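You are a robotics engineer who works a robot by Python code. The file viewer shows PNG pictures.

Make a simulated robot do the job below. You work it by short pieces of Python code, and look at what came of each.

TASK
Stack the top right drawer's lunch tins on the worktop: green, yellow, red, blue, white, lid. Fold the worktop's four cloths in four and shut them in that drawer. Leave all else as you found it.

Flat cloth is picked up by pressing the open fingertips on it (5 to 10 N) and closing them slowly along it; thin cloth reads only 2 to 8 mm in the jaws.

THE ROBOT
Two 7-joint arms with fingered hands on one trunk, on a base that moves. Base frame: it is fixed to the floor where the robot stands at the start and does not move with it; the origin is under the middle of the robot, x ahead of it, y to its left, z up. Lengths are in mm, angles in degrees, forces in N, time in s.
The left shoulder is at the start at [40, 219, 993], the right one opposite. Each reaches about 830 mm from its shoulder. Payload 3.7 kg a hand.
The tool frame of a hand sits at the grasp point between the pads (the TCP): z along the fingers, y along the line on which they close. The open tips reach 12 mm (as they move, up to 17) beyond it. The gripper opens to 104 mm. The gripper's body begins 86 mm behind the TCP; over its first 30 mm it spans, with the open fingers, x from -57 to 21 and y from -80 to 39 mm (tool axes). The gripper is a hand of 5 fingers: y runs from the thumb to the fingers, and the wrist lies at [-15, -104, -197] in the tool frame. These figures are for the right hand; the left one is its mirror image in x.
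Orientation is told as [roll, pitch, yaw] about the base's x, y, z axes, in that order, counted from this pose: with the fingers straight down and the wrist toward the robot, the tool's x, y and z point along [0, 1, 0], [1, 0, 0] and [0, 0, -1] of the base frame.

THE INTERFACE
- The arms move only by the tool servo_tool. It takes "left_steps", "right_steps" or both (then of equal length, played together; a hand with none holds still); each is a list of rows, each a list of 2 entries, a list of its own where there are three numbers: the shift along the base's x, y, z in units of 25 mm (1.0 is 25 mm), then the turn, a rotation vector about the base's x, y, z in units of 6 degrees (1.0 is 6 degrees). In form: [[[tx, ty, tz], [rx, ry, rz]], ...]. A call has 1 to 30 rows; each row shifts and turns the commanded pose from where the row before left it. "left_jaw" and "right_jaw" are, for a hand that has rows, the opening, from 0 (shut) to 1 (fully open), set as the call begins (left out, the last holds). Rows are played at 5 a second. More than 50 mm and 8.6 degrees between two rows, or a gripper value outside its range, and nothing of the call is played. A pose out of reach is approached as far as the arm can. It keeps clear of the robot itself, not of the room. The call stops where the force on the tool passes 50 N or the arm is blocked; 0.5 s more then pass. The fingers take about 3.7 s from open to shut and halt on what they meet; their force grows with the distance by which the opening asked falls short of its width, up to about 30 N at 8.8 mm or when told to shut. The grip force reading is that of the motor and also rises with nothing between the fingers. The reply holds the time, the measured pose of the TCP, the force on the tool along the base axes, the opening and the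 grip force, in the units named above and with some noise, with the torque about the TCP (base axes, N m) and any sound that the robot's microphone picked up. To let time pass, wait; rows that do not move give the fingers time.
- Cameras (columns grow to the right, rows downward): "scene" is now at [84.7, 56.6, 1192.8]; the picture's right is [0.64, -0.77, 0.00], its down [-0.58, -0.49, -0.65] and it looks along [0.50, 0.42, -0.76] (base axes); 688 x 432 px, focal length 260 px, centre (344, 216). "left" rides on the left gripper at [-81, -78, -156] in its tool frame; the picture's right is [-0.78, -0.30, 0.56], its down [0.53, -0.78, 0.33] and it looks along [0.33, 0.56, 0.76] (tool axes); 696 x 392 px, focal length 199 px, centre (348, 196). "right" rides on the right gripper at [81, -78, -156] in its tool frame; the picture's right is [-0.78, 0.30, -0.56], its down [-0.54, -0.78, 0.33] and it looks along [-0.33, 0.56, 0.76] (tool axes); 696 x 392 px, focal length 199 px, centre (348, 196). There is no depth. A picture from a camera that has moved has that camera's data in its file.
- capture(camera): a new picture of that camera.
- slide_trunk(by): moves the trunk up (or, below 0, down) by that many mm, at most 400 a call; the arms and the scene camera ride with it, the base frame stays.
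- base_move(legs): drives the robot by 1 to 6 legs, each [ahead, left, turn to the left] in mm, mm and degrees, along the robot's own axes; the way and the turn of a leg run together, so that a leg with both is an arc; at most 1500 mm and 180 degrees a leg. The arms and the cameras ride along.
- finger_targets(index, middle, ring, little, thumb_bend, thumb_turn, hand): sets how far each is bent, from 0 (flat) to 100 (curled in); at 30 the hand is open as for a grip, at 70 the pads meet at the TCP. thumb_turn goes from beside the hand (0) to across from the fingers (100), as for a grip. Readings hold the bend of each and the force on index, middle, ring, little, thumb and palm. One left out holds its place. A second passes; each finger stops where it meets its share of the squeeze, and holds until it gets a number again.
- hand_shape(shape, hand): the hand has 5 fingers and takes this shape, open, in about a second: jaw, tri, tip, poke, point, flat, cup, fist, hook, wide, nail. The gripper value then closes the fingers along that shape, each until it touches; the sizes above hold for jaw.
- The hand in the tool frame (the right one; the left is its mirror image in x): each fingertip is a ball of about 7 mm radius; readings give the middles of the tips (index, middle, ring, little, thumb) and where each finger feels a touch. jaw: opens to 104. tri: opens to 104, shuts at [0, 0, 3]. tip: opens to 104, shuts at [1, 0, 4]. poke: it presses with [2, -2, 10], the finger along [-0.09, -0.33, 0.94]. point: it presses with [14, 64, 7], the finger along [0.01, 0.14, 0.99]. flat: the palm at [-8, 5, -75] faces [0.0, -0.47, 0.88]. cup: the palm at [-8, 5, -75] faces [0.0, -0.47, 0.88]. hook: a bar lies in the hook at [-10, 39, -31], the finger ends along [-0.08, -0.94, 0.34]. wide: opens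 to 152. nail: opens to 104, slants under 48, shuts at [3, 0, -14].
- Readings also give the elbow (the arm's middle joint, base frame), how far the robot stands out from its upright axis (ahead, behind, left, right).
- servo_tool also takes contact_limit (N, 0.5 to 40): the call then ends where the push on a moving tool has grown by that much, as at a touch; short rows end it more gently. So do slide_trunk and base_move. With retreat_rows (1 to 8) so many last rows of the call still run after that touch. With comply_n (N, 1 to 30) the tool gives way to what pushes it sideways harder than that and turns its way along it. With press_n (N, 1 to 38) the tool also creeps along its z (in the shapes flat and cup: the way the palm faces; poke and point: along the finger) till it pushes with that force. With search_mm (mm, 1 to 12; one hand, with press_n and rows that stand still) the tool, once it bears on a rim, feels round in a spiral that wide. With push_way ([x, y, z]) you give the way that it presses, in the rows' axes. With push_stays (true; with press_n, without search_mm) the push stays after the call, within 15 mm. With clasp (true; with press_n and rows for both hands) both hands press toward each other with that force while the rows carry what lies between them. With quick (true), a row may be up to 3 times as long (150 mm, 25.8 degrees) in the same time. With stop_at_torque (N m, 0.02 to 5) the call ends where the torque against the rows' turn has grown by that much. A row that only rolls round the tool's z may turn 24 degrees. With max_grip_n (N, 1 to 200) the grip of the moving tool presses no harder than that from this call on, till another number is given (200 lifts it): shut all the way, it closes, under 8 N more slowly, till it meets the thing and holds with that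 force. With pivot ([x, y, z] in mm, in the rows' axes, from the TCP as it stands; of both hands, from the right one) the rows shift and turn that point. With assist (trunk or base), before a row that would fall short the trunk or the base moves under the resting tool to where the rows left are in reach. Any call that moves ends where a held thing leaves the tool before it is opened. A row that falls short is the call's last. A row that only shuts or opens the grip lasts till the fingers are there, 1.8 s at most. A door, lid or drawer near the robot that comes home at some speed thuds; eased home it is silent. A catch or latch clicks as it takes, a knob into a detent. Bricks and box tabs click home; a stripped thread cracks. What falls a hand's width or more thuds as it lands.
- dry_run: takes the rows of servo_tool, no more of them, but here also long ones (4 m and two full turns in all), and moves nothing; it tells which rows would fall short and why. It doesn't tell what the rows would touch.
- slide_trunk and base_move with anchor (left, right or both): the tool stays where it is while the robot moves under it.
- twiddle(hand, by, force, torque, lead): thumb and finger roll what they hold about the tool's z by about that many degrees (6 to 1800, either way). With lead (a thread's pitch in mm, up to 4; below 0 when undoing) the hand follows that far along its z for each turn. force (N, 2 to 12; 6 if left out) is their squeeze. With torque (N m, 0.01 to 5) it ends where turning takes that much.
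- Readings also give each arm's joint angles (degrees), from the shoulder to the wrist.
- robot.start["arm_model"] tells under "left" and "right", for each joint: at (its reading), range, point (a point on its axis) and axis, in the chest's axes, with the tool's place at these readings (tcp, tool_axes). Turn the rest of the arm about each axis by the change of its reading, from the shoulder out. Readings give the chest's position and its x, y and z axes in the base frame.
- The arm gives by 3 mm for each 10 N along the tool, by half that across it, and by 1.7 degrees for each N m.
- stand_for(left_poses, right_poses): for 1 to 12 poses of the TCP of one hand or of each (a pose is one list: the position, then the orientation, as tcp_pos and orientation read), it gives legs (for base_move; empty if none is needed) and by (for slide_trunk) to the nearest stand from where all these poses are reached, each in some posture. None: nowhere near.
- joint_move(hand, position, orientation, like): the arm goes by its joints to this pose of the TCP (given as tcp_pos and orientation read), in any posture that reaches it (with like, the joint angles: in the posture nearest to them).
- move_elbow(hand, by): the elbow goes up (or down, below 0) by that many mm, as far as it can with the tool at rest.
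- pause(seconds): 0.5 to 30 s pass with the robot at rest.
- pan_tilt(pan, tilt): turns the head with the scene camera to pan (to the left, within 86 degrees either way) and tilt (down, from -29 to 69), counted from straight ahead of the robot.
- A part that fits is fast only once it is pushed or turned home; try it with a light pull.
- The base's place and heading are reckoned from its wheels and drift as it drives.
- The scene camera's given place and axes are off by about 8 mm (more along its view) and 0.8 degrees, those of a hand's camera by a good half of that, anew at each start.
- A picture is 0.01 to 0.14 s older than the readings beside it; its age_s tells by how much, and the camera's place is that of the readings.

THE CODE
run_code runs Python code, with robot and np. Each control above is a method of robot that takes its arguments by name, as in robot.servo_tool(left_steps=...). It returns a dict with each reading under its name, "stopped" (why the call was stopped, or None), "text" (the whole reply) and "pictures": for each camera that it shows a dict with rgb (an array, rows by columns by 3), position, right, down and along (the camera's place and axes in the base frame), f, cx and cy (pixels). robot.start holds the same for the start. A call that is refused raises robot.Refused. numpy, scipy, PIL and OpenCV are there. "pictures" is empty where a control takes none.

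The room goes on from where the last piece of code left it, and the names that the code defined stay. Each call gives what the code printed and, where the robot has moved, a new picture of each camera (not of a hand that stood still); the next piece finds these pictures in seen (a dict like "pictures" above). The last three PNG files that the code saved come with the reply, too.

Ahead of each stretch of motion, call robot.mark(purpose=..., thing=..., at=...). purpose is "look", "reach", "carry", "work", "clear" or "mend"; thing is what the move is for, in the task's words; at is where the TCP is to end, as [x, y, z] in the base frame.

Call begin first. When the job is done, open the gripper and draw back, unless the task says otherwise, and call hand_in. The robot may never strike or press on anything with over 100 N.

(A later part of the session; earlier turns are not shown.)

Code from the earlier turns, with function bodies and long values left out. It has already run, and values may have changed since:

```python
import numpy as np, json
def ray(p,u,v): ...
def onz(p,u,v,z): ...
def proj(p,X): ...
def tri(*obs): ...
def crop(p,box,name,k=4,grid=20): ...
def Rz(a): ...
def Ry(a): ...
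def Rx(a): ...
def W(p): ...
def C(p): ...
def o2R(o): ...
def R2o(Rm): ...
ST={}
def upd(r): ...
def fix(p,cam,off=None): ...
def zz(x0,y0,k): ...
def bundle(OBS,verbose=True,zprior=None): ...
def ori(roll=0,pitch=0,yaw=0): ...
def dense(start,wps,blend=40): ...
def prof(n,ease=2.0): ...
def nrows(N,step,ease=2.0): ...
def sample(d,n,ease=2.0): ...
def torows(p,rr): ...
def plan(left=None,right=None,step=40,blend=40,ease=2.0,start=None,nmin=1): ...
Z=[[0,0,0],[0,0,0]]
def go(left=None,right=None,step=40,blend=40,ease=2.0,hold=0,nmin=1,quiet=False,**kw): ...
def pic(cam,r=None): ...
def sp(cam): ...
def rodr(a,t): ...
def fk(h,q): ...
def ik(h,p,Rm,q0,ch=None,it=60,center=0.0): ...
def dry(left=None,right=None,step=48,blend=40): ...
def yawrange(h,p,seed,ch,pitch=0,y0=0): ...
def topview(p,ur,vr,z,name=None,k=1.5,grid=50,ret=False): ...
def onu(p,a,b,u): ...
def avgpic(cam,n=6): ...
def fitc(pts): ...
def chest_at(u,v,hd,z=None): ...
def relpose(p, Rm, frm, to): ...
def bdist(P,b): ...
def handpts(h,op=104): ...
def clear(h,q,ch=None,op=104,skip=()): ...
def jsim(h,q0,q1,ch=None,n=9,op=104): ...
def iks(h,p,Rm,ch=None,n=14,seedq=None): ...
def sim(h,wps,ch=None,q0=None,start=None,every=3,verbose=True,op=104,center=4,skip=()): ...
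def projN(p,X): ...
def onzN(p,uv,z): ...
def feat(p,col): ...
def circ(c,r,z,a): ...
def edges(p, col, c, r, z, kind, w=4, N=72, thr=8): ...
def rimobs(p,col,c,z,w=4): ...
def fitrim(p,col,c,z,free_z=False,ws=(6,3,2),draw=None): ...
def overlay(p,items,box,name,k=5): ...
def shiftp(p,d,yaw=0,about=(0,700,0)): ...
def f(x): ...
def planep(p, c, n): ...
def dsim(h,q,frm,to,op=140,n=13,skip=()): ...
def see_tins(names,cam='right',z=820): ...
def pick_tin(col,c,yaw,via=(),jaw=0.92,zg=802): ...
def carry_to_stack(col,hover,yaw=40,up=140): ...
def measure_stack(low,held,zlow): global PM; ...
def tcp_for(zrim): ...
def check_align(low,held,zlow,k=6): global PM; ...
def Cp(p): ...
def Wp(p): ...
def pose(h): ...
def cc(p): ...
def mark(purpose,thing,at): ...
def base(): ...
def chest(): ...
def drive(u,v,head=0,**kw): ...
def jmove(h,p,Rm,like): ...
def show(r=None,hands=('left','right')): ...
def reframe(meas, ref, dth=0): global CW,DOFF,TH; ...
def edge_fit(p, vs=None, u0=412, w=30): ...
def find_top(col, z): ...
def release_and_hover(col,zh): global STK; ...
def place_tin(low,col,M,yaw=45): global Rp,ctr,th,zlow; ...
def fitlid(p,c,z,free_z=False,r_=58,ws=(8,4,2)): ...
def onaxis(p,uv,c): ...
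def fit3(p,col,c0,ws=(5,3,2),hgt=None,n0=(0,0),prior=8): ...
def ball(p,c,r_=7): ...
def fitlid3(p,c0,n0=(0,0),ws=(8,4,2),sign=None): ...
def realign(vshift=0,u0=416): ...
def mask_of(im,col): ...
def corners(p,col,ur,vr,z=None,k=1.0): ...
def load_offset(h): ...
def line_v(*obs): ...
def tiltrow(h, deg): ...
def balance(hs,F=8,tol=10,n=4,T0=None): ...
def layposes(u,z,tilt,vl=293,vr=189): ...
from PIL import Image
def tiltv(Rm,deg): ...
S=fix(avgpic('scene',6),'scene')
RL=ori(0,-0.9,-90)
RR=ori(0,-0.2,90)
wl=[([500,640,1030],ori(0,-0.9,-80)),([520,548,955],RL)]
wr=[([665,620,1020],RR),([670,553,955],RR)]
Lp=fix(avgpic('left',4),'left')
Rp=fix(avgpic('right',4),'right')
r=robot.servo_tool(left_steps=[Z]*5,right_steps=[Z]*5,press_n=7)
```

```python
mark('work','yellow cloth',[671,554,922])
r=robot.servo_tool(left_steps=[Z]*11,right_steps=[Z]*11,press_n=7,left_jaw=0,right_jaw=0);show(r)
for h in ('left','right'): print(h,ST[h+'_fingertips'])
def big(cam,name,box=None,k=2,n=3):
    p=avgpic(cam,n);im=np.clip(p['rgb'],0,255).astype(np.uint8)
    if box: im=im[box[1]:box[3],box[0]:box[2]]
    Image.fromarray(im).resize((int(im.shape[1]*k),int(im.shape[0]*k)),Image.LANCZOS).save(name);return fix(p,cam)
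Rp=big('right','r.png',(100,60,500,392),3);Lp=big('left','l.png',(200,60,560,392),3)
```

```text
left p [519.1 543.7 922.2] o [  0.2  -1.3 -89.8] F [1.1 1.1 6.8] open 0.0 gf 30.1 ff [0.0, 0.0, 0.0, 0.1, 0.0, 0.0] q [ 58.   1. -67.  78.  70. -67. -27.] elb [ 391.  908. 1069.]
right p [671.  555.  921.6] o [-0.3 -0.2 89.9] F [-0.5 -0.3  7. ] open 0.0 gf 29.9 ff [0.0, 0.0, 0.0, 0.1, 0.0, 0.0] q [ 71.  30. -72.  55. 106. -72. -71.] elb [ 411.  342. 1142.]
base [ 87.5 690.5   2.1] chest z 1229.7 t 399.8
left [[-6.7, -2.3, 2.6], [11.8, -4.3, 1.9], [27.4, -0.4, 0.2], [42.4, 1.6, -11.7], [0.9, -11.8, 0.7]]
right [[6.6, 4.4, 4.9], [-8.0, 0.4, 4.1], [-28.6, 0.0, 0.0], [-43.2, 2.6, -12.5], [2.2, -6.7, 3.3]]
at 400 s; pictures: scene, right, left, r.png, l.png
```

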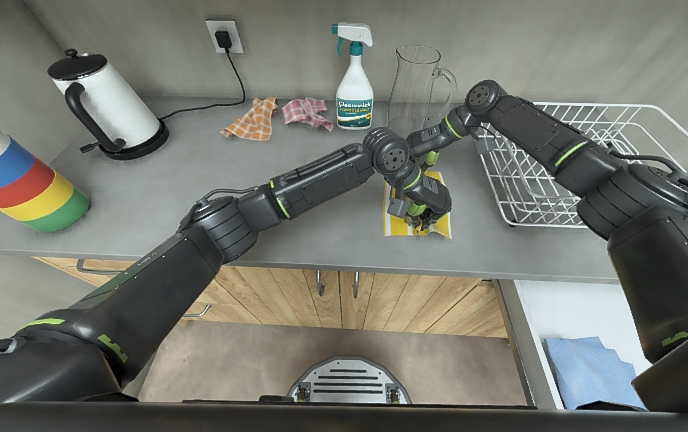

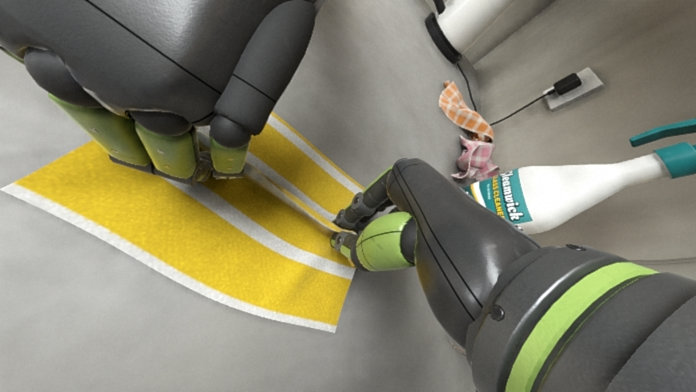

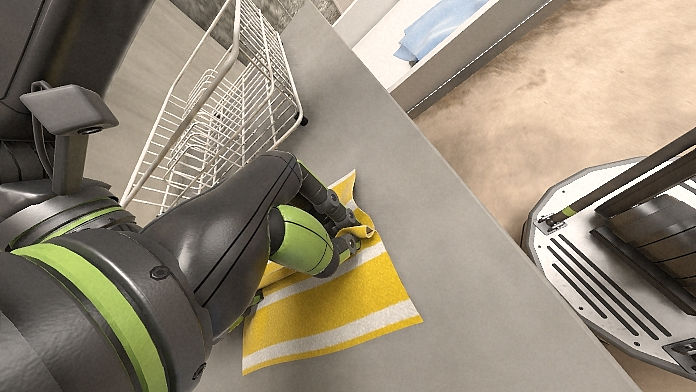

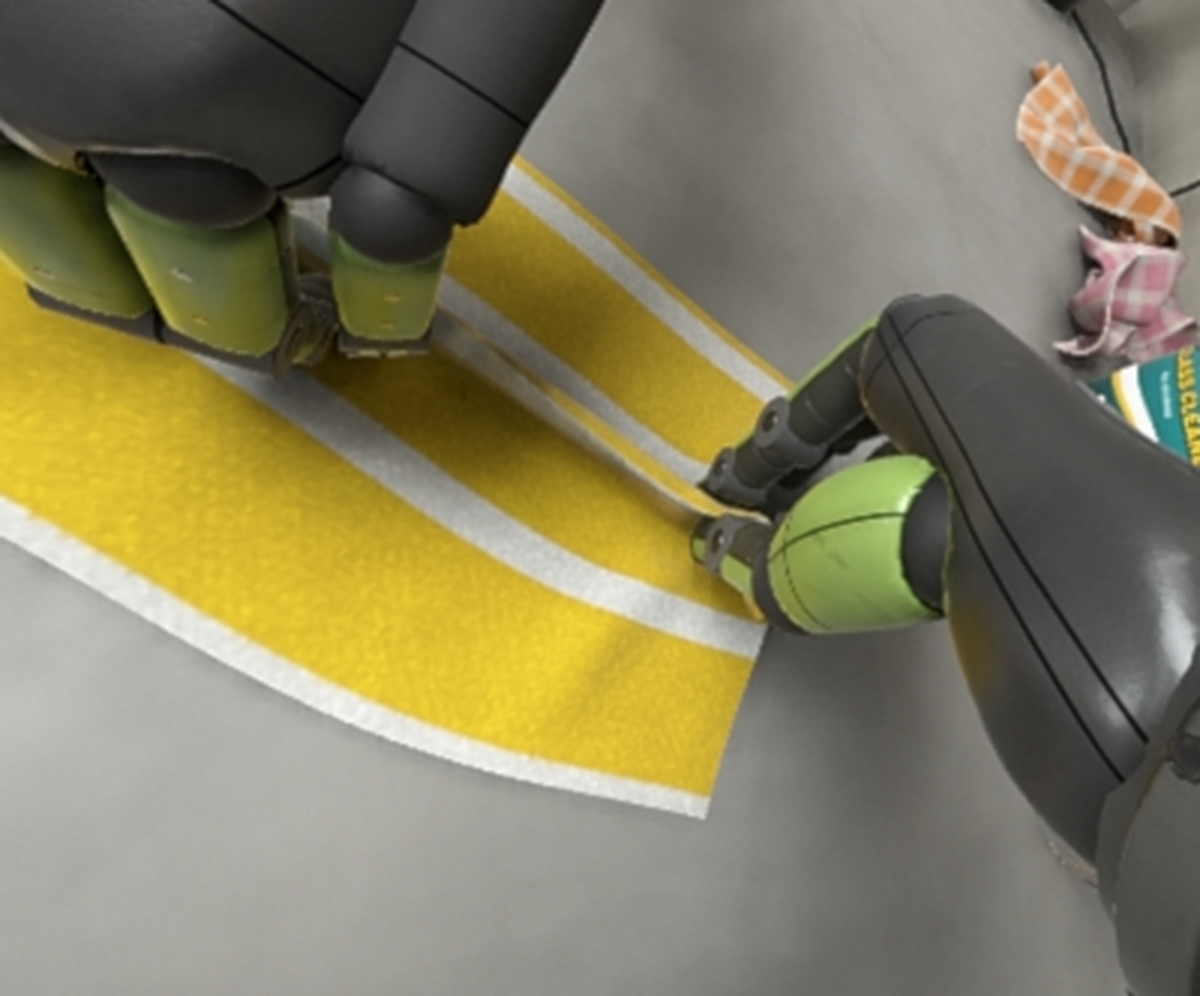

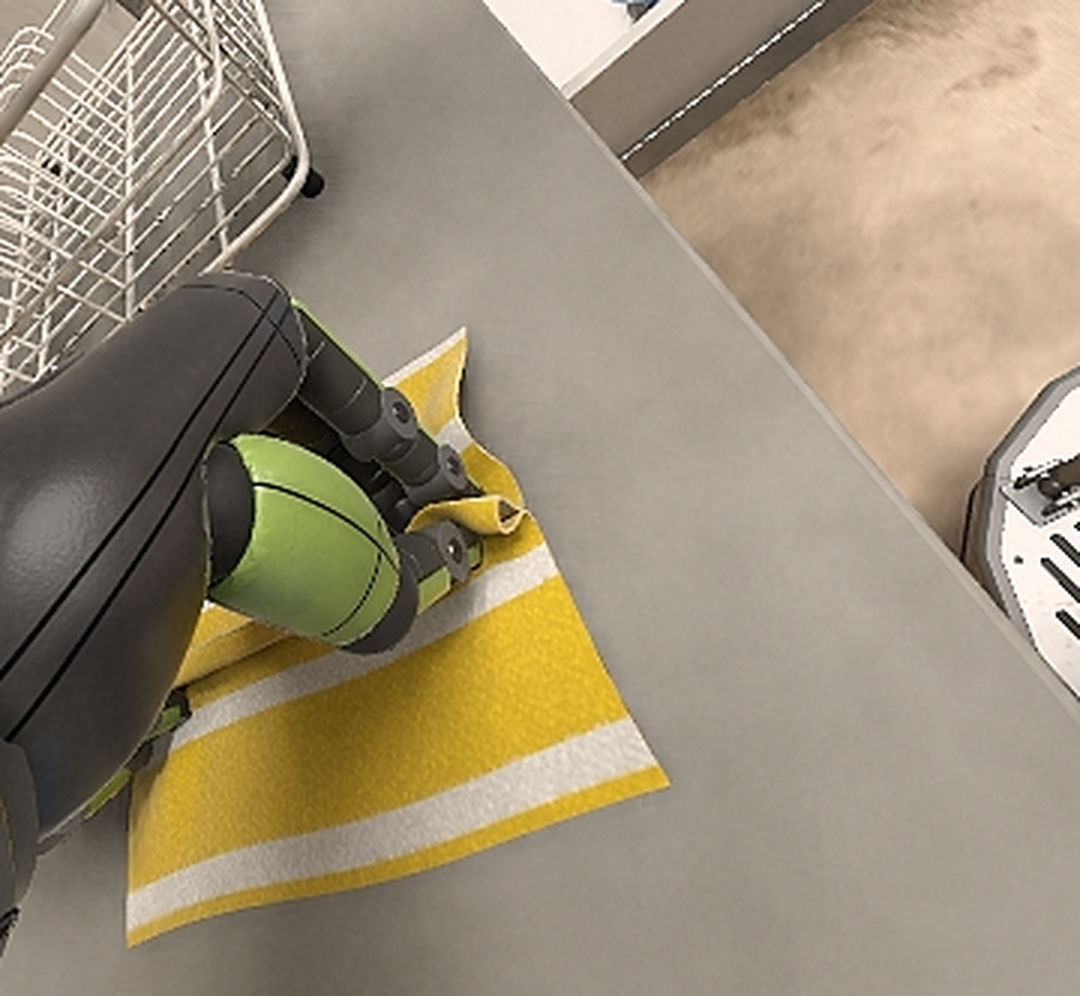

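```python
mark('work','yellow cloth',[671,554,1020])
go(left=[([519,547,1020],RL)],right=[([671,551,1020],RR)],step=14,hold=2)
Rp=big('right','r.png',(0,60,500,392),2.5);Lp=big('left','l.png',(200,60,560,392),3);S=big('scene','s.png',(340,110,520,260),6)
```

```text
left p [ 519.3  547.6 1015.5] o [ -0.   -0.5 -90.4] F [ 2.4  0.3 -0.3] open 0.0 gf 30.2 ff [0.0, 0.1, 0.0, 0.0, 0.0, 0.0] q [ 67.  -0. -62.  82.  74. -77. -21.] elb [ 413.  904. 1113.]
right p [ 670.6  550.4 1015.8] o [ 0.1  0.  89.9] F [-1.8  0.3 -0.1] open 0.0 gf 30.3 ff [0.1, 0.0, 0.1, 0.0, 0.0, 0.0] q [ 78.  32. -69.  61. 107. -80. -63.] elb [ 415.  330. 1181.]
base [ 87.5 690.5   2.1] chest z 1229.6 t 402.2
at 403 s; pictures: scene, right, left, r.png, l.png, s.png
```

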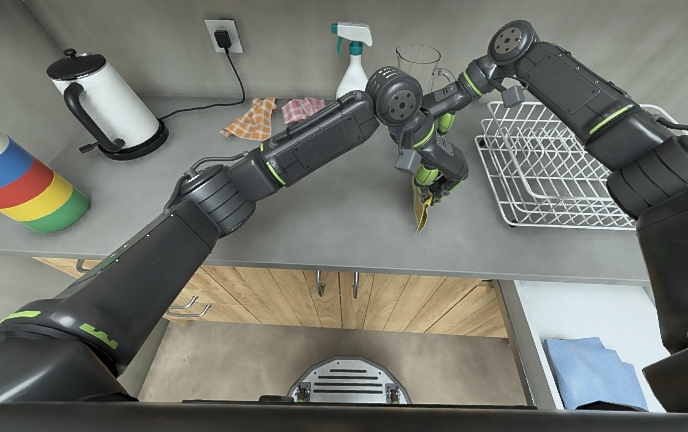

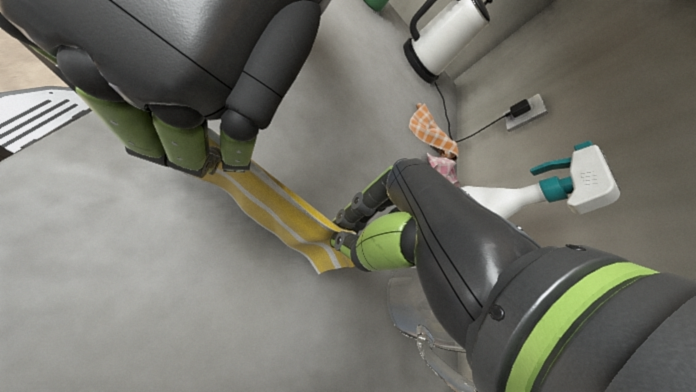

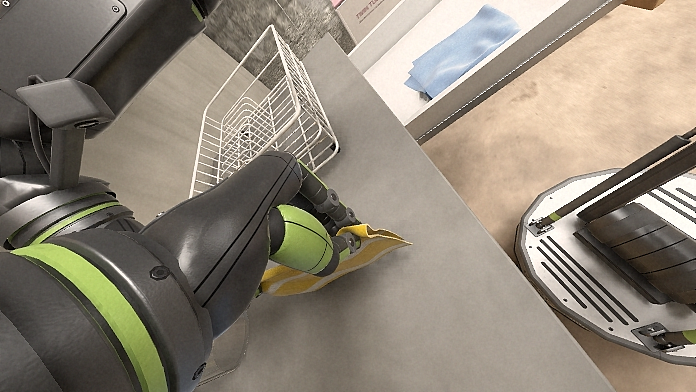

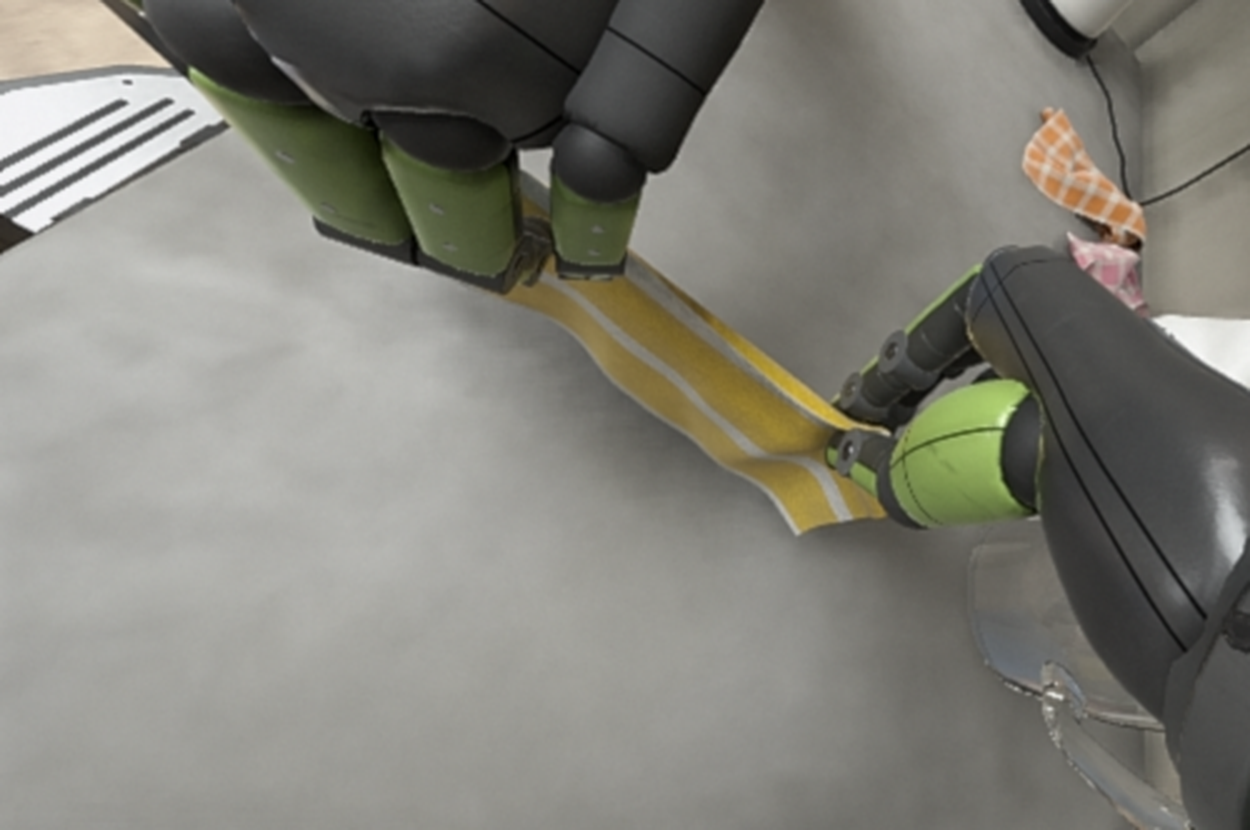

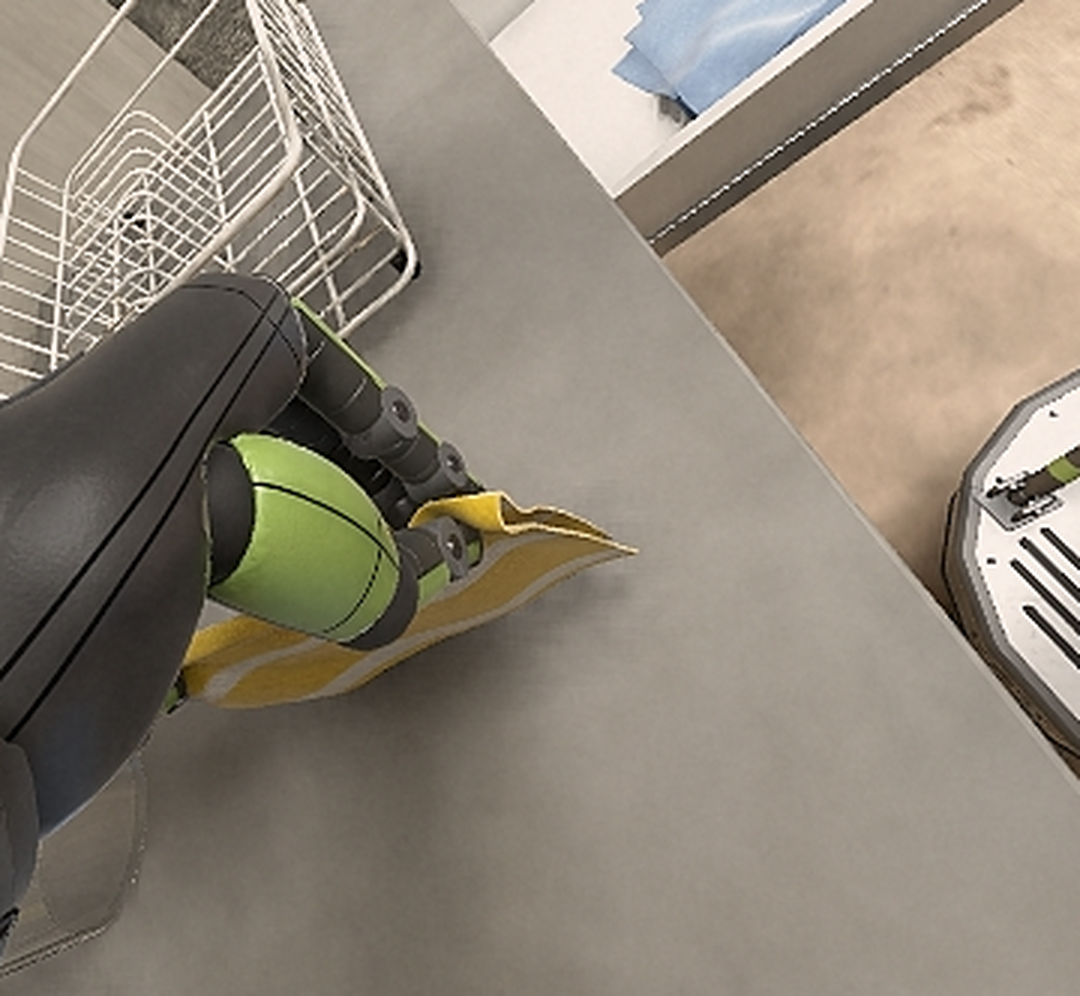

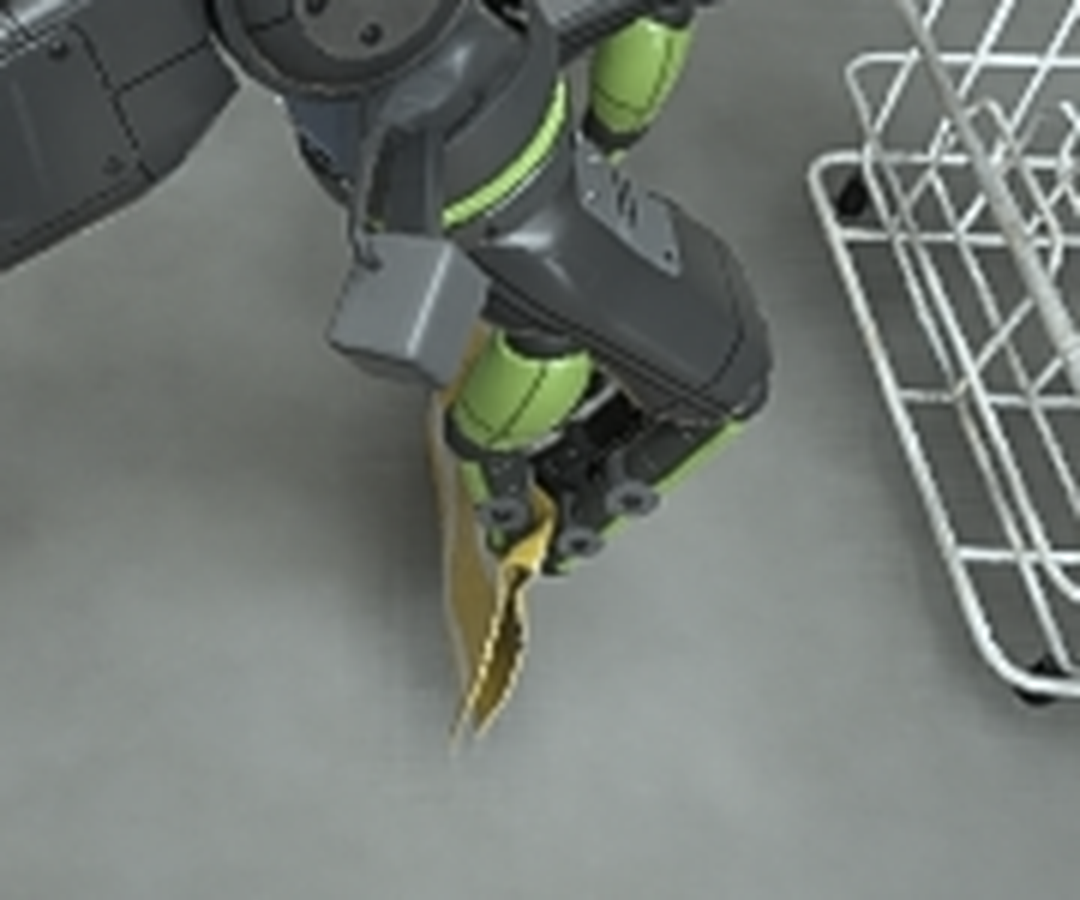

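```python
def laypath(u,v0,R0,tl=40,z0=1015,dv=135):
    return [([u,v0+28,z0-22],tiltv(R0,tl*0.35)),([u,v0+dv*0.72,945],tiltv(R0,tl*0.9)),([u,v0+dv,931],tiltv(R0,tl))]
wl=laypath(520,547,RL);wr=laypath(670.3,550,RR)
ex=lambda w,d:w+[(np.array(w[-1][0])+d,w[-1][1])]
print(dry(left=ex(wl,[0,50,8]),right=ex(wr,[0,50,8]))['text'][:300])
for h,w in(('left',wl),('right',wr)):
    e,c,q=sim(h,ex(w,[0,50,8]),verbose=False,op=16,skip=('counter',));print(e,c,q.round())
    x,Rm,pts,_=fk(h,q);cp,cR=chest();hp=handpts(h,16);H=(cR@(x[:,None]+Rm@hp[:,:3].T)).T+cp;print((H[:,2]-hp[:,3]-914).round(),((cR@pts.T).T+cp)[[3,5]].round())
```

```text
7 rows: right hand would fall short: row 6, 7 (row 6: the arm is stretched; short by 6.0 mm and 0.0 degrees; no clear posture reaches the last pose from here; it does with the base 100.0 mm ahead and 0.0 to the left and the trunk moved by -150.0; with assist the robot looks for a place from which the rows are in reach)
right hand would fall short: row 6, 7 (row 6: the arm is stretched; short by 6.0 mm and 0.0 degrees; no clear posture reaches the last pose from here; it does with the base 100.0 mm ahead and 0.0 to the left and the trunk moved by -150.0; with assist the robot looks for a place from which the rows a
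0 (98, 'hnd', 'tip', 9) [ 30.  30. -35.  89. 113. -66. -75.]
[25. 24. 27. 35.  6. 64. 64. 64. 64. 24. 45. 80. 80. 80. 60. 51. 53. 66. 83.] [[ 269. 1062.  995.]
 [ 535.  940. 1020.]]
65 (92, 'jug', 'hand', 3) [ 82. -21. -84.   4.  78. -85. -58.]
[  3.   3.   6.  17.  24.  13.  13.  13.  13.  53.  75.  39.  39.  40.  79. 121. 157. 179. 199.] [[ 421.  614. 1192.]
 [ 688.  730. 1155.]]
at 403 s; pictures: scene
```

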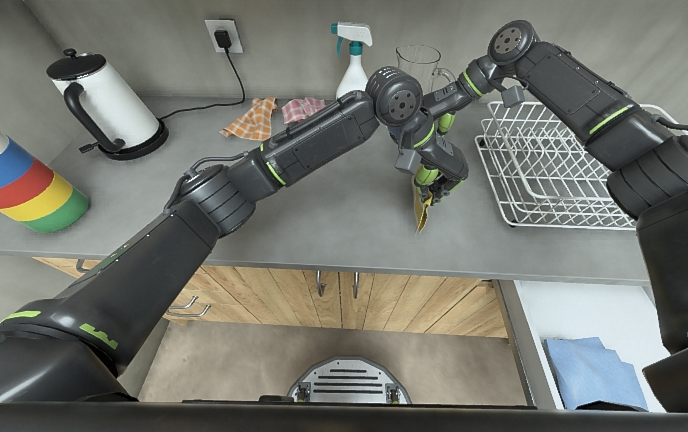

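```python
def laypath(u,v0,R0,tl=40,z0=1015,dv=135,du=-40):
    return [([u+du,v0,z0-4],tiltv(R0,tl*0.1)),([u+du,v0+25,z0-24],tiltv(R0,tl*0.35)),([u+du,v0+dv*0.72,945],tiltv(R0,tl*0.9)),([u+du,v0+dv,931],tiltv(R0,tl))]
wl=laypath(520,535,RL,38,dv=125);wr=laypath(670.3,538,RR,36,dv=125)
print(dry(left=ex(wl,[0,50,8]),right=ex(wr,[0,50,8]))['text'][:200])
for h,w in(('left',wl),('right',wr)):
    e,c,q=sim(h,ex(w,[0,50,8]),verbose=False,op=16,skip=('counter',));print(e,c,q.round())
```

```text
7 rows: every row is in reach
every row is in reach
left fingertips at the last pose, as now bent (base frame): [[210.0, 798.0, 936.0], [227.0, 804.0, 935.0], [242.0, 807.0, 939.0], [255.0, 817.0, 950.0], [214.0, 809.0, 931.0]]
ri
0 (79, 'hnd', 'tip', 9) [ 28.  34. -41. 100. 110. -57. -70.]
0 (90, 'rack', 'fore', 2) [ 82.  -4. -89.  45.  83. -85. -38.]
at 403 s; pictures: scene
```

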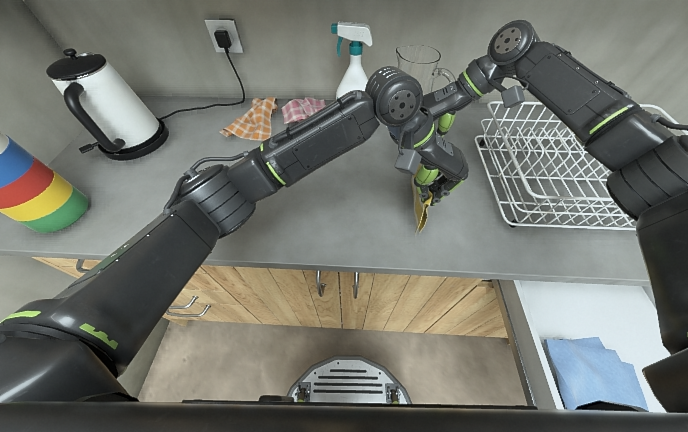

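```python
mark('work','yellow cloth',[630,663,931])
go(left=wl,right=wr,step=14,blend=20,hold=1)
Rp=big('right','r.png',(0,60,500,392),2.5);Lp=big('left','l.png',(200,20,600,392),3);S=big('scene','s.png',(300,130,480,280),6)
```

```text
left p [479.8 660.9 931.6] o [ -0.1 -38.9 -89.8] F [3.3 0.7 1.6] open 0.0 gf 29.8 ff [0.0, 0.0, 0.0, 0.0, 0.0, 0.0] q [ 29.  27. -44.  98. 103. -54. -66.] elb [ 265. 1048.  983.]
right p [629.9 664.8 930.9] o [ 0.4 35.9 90.1] F [-0.8 -1.5 -1. ] open 0.0 gf 30.1 ff [0.0, 0.0, 0.0, 0.0, 0.1, 0.1] q [ 82.   5. -90.  55.  84. -84. -38.] elb [ 449.  476. 1184.]
base [ 87.5 690.5   2.1] chest z 1229.8 t 407.5
at 409 s; pictures: scene, right, left, r.png, l.png, s.png
```

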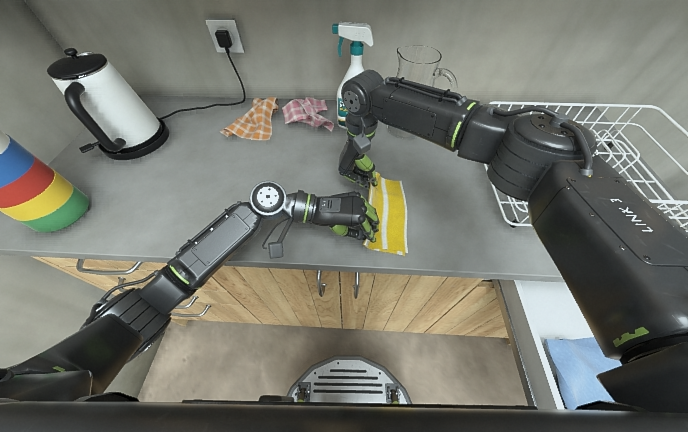

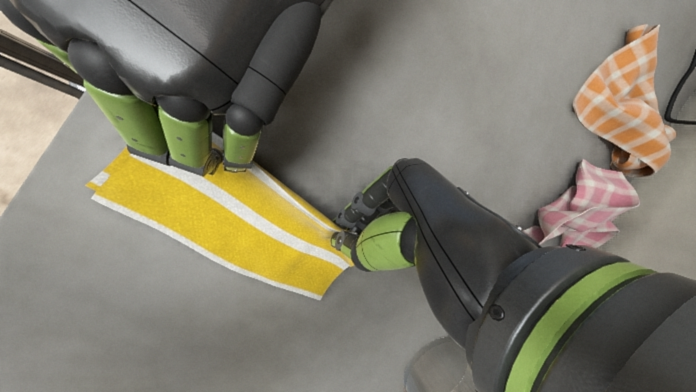

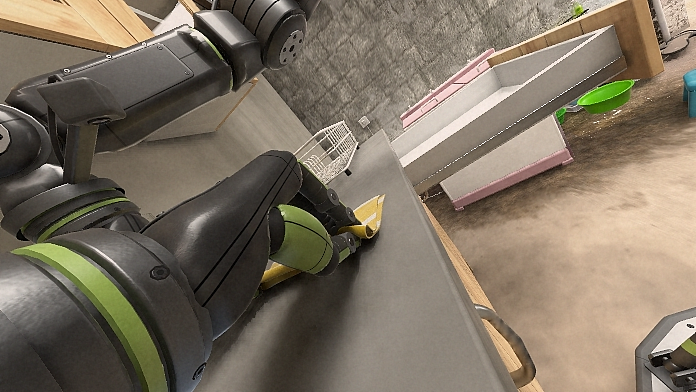

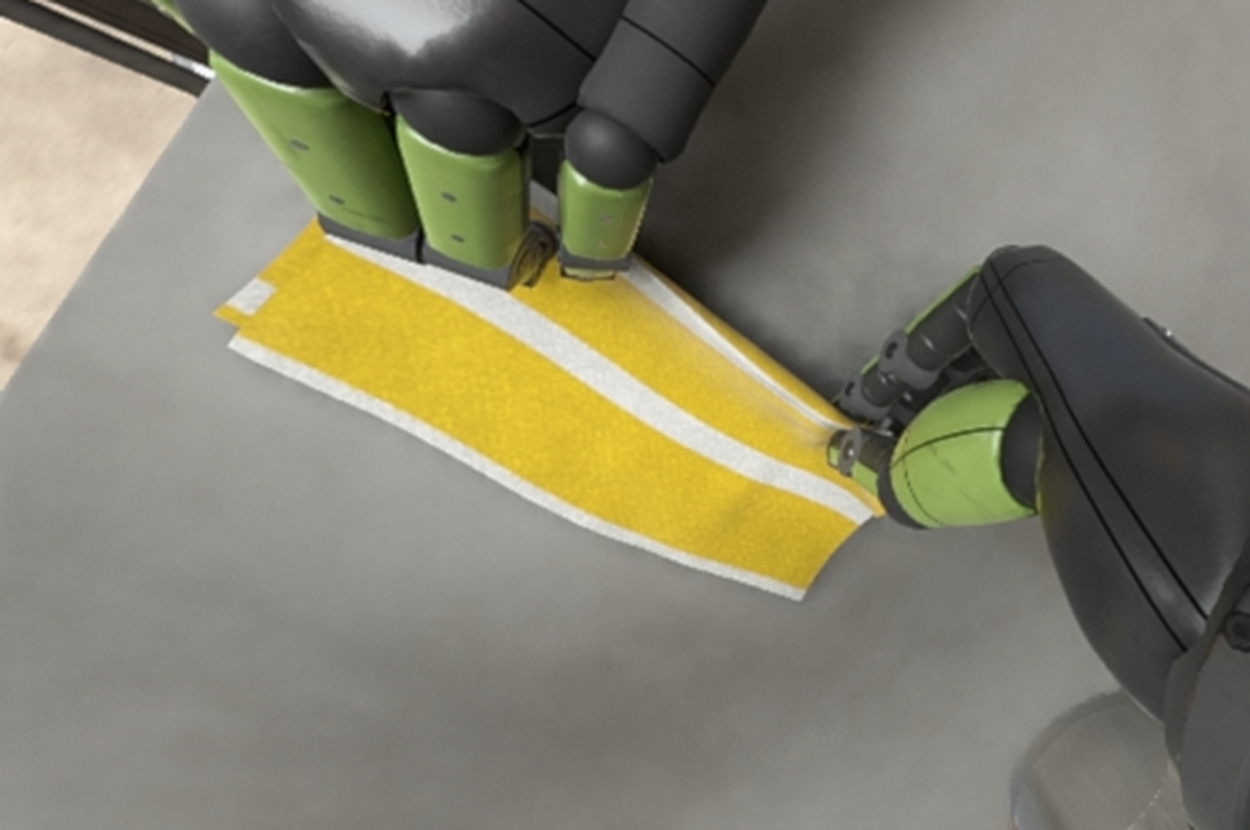

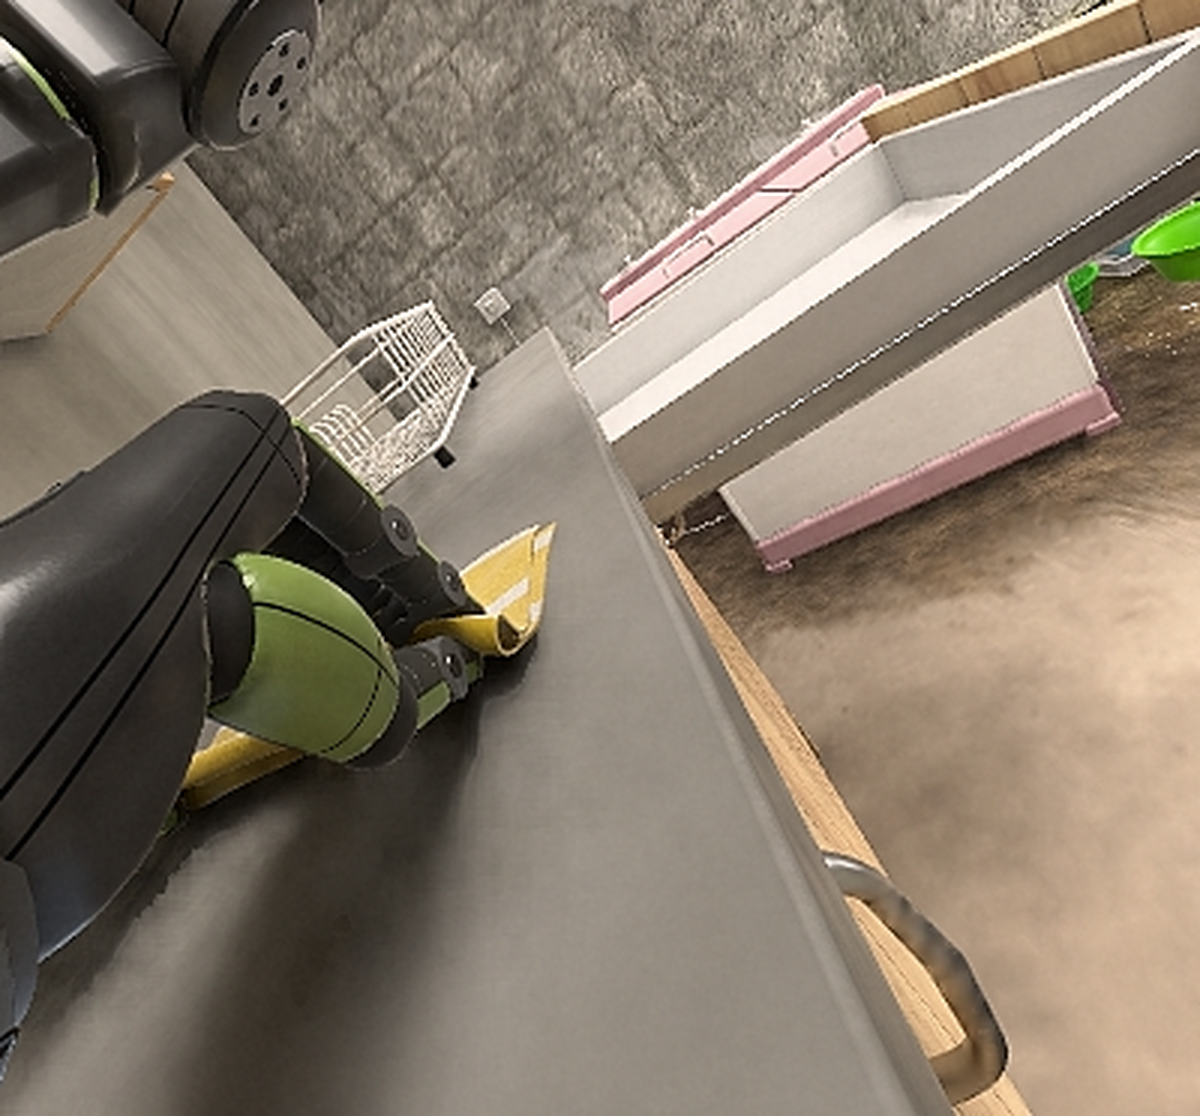

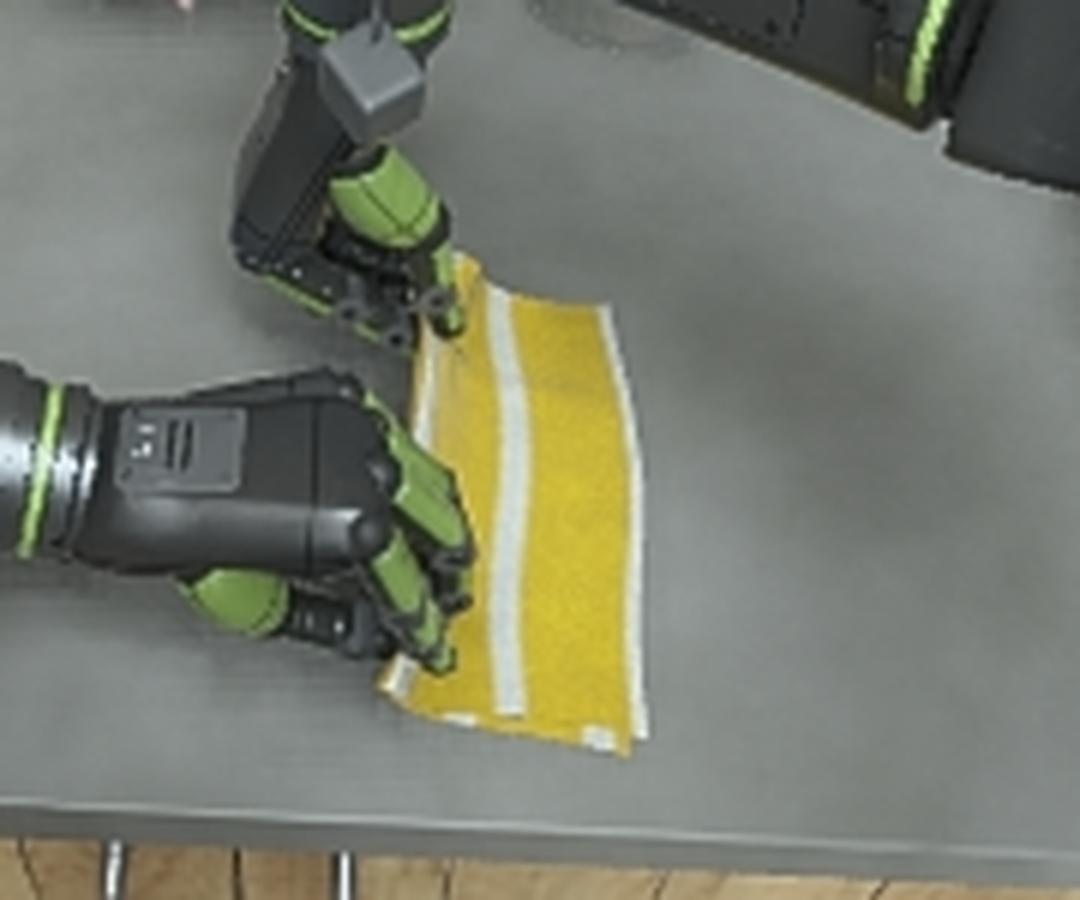

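```python
mark('clear','yellow cloth',[610,700,1010])
def tr(d): return [(W(np.array(d,float))/25).tolist(),[0,0,0]]
rows=[tr([0,0,1.5]),tr([0,0,2.5]),tr([0,1,2]),tr([0,3,0.5]),tr([0,7,0]),tr([0,10,0]),tr([0,12,0]),tr([0,12,1]),tr([0,8,6])]
r=robot.servo_tool(left_steps=rows,right_steps=rows,left_jaw=0.17,right_jaw=0.17);show(r)
go(left=[([470,790,1000],tiltv(RL,20)),([430,900,1100],ori(0,0,-60))],right=[([610,715,1000],tiltv(RR,15)),([585,660,1050],ori(0,0,45))],step=35)
S=fix(avgpic('scene',5),'scene');topview(S,(420,720),(500,800),917,'tv.png',k=3,grid=50)
Rp=big('right','r.png',None,2)
```

```text
left p [479.7 712.2 944.2] o [ -0.2 -39.3 -89.8] F [1.7 1.  1.6] open 19.0 gf 0.0 ff [0.0, 0.0, 0.1, 0.0, 0.0, 0.0] q [ 27.  33. -38. 100. 108. -59. -68.] elb [ 249. 1077.  993.]
right p [630.4 716.2 944. ] o [ 0.3 35.9 90.1] F [ 0.9 -1.5 -0.6] open 18.8 gf 0.1 ff [0.0, 0.0, 0.0, 0.0, 0.0, 0.0] q [ 82.  -4. -88.  45.  84. -85. -39.] elb [ 445.  530. 1189.]
base [ 87.5 690.5   2.1] chest z 1229.8 t 411.6
left p [ 430.9  900.7 1100. ] o [  0.1  -0.1 -60. ] F [ 0.2  0.3 -0.1] open 19.0 gf 0.1 ff [0.0, 0.1, 0.0, 0.0, 0.0, 0.1] q [ 55.  67. -33. 131.  98. -80.  -4.] elb [ 226. 1204. 1166.]
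right p [ 584.6  659.8 1050.3] o [-0.1 -0.1 45. ] F [ 0.   0.1 -0.1] open 18.7 gf 0.2 ff [0.0, 0.1, 0.1, 0.0, 0.1, 0.0] q [ 82.  37. -77. 107.  70. -67.  28.] elb [ 405.  308. 1199.]
base [ 87.5 690.5   2.1] chest z 1229.6 t 414.7
at 415 s; pictures: scene, right, left, tv.png, r.png
```

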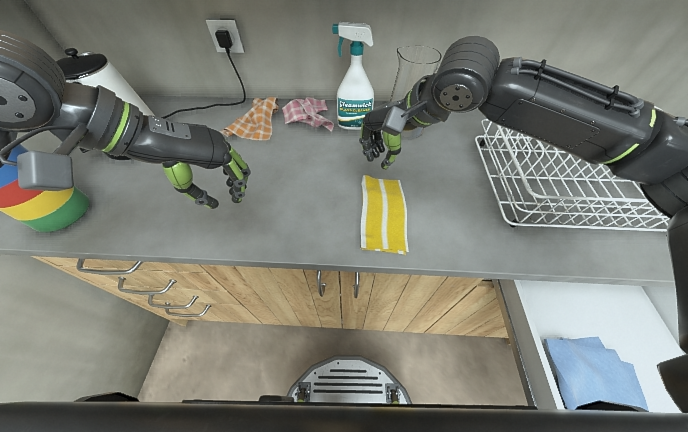

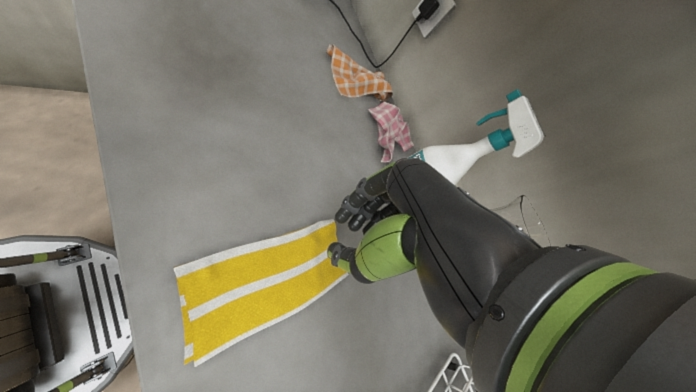

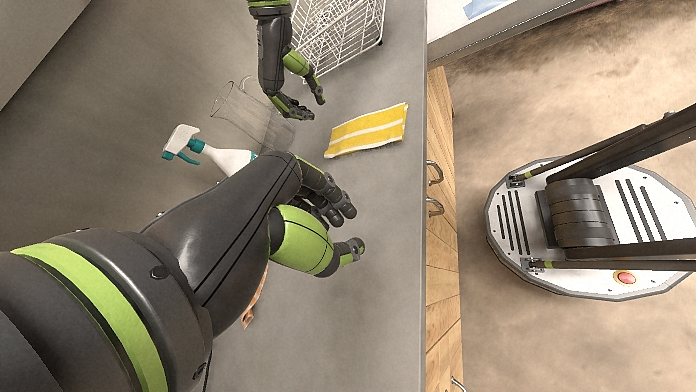

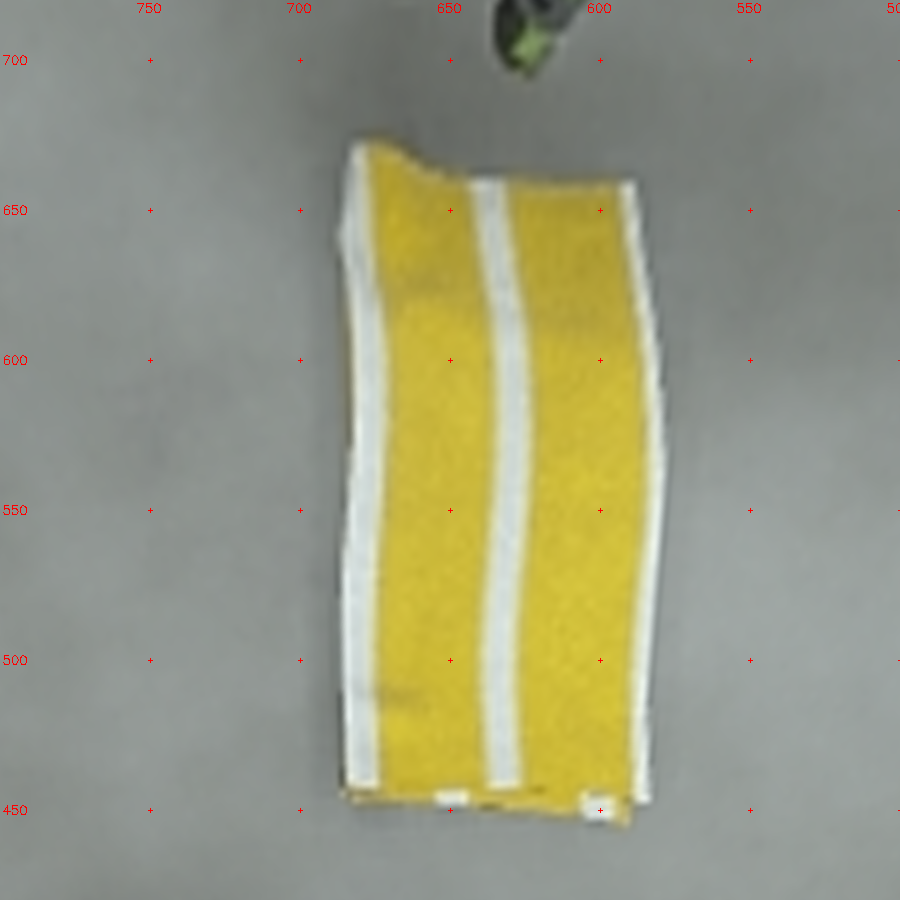

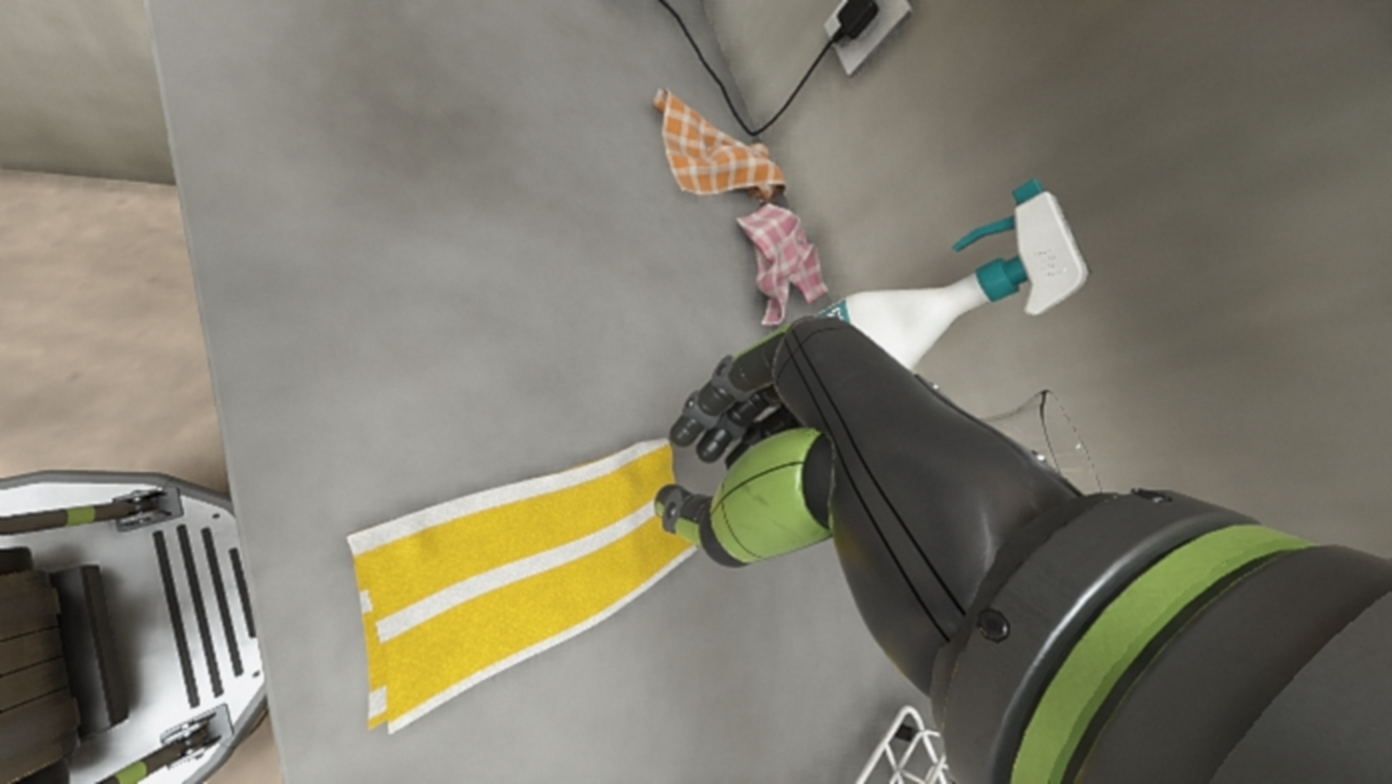

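```python
R0=ori(0,-0.2,0)
def drawerlay(u0,v,sgn=1,tl=36,dv=105):
    return [([u0,v,870],ori(0,sgn*tl*0.4,0)),([u0+sgn*15,v,850],ori(0,sgn*tl*0.6,0)),([u0+sgn*dv*0.72,v,803],ori(0,sgn*tl*0.95,0)),([u0+sgn*dv,v,789],ori(0,sgn*tl,0))]
e,c,q=sim('right',[([552,637,925],R0),([500,637,1060],R0)],verbose=False,op=10,skip=('counter',));print(e,c,q.round())
for st in [(87,690,-30),(87,690,-40),(87,690,-50),(60,665,-35),(40,665,-30),(40,665,-45)]:
    ch=chest_at(*st);s=relpose([500,637,1060],R0,base(),st)
    w=[([200,200,1040],ori(0,0,-10)),([65,62,960],ori(0,8,0))]+ex(drawerlay(60,62),[50,0,8])
    e,c,q1=sim('right',w,ch,q,s,verbose=False,op=16,skip=('dfloor',));print(st,s[0].round(),e,c,q1.round(),dsim('right',q,base(),st,op=10),dsim('left',ST['left_joint angles'],base(),st,op=20))
mark('reach','yellow cloth',[552,637,923])
go(right=[([560,640,975],ori(0,0,5)),([552,637,945],R0)],step=30,right_jaw=0.58,hold=1)
Rp=fix(avgpic('right',4),'right');topview(Rp,(420,720),(500,800),917,'tv.png',k=3,grid=50)
```

```text
0 (78, 'rack', 'upper', 9) [  86.   32.  -79.  129.   54. -103.   92.]
(87, 690, -30) [ 408.  425. 1060.] 0 (8, 'dright', 'fing', 24) [ 66.  60. -94.  65.  90. -61. -24.] (80, 'rack', 'fing', np.float64(0.75)) (139, 'upper', 'fore', np.float64(1.0))
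(87, 690, -40) [ 357.  374. 1060.] 0 (8, 'dright', 'fing', 22) [ 66.  43. -88.  53.  85. -67. -29.] (80, 'rack', 'fing', np.float64(0.58)) (130, 'upper', 'fore', np.float64(1.0))
(87, 690, -50) [ 298.  331. 1060.] 0 (8, 'dright', 'fing', 22) [ 68.  22. -86.  32.  83. -70. -40.] (81, 'rack', 'fing', np.float64(0.42)) (129, 'upper', 'fore', np.float64(0.83))
(60, 665, -35) [ 357.  373. 1060.] 0 (8, 'dright', 'fing', 22) [ 65.  49. -89.  62.  84. -66. -21.] (83, 'rack', 'fing', np.float64(0.58)) (158, 'upper', 'fore', np.float64(1.0))
(40, 665, -30) [ 361.  400. 1060.] 0 (8, 'dright', 'fing', 23) [ 65.  54. -90.  64.  85. -64. -19.] (93, 'rack', 'fing', np.float64(0.58)) (176, 'counter', 'tip', np.float64(0.0))
(40, 665, -45) [ 281.  326. 1060.] 0 (8, 'dright', 'fing', 21) [ 67.  26. -86.  40.  82. -69. -30.] (89, 'rack', 'fing', np.float64(0.42)) (160, 'rack', 'fing', np.float64(1.0))
right p [551.4 636.8 944.9] o [ 0.   0.2 -0.1] F [ 0.   0.1 -0.2] open 59.0 gf 0.1 ff [0.0, 0.0, 0.0, 0.1, 0.1, 0.0] q [ 71.  33. -86. 117.  36. -89.  86.] elb [ 404.  330. 1140.]
base [ 87.5 690.5   2.1] chest z 1229.1 t 417.1
at 417 s; pictures: scene, right, tv.png
```

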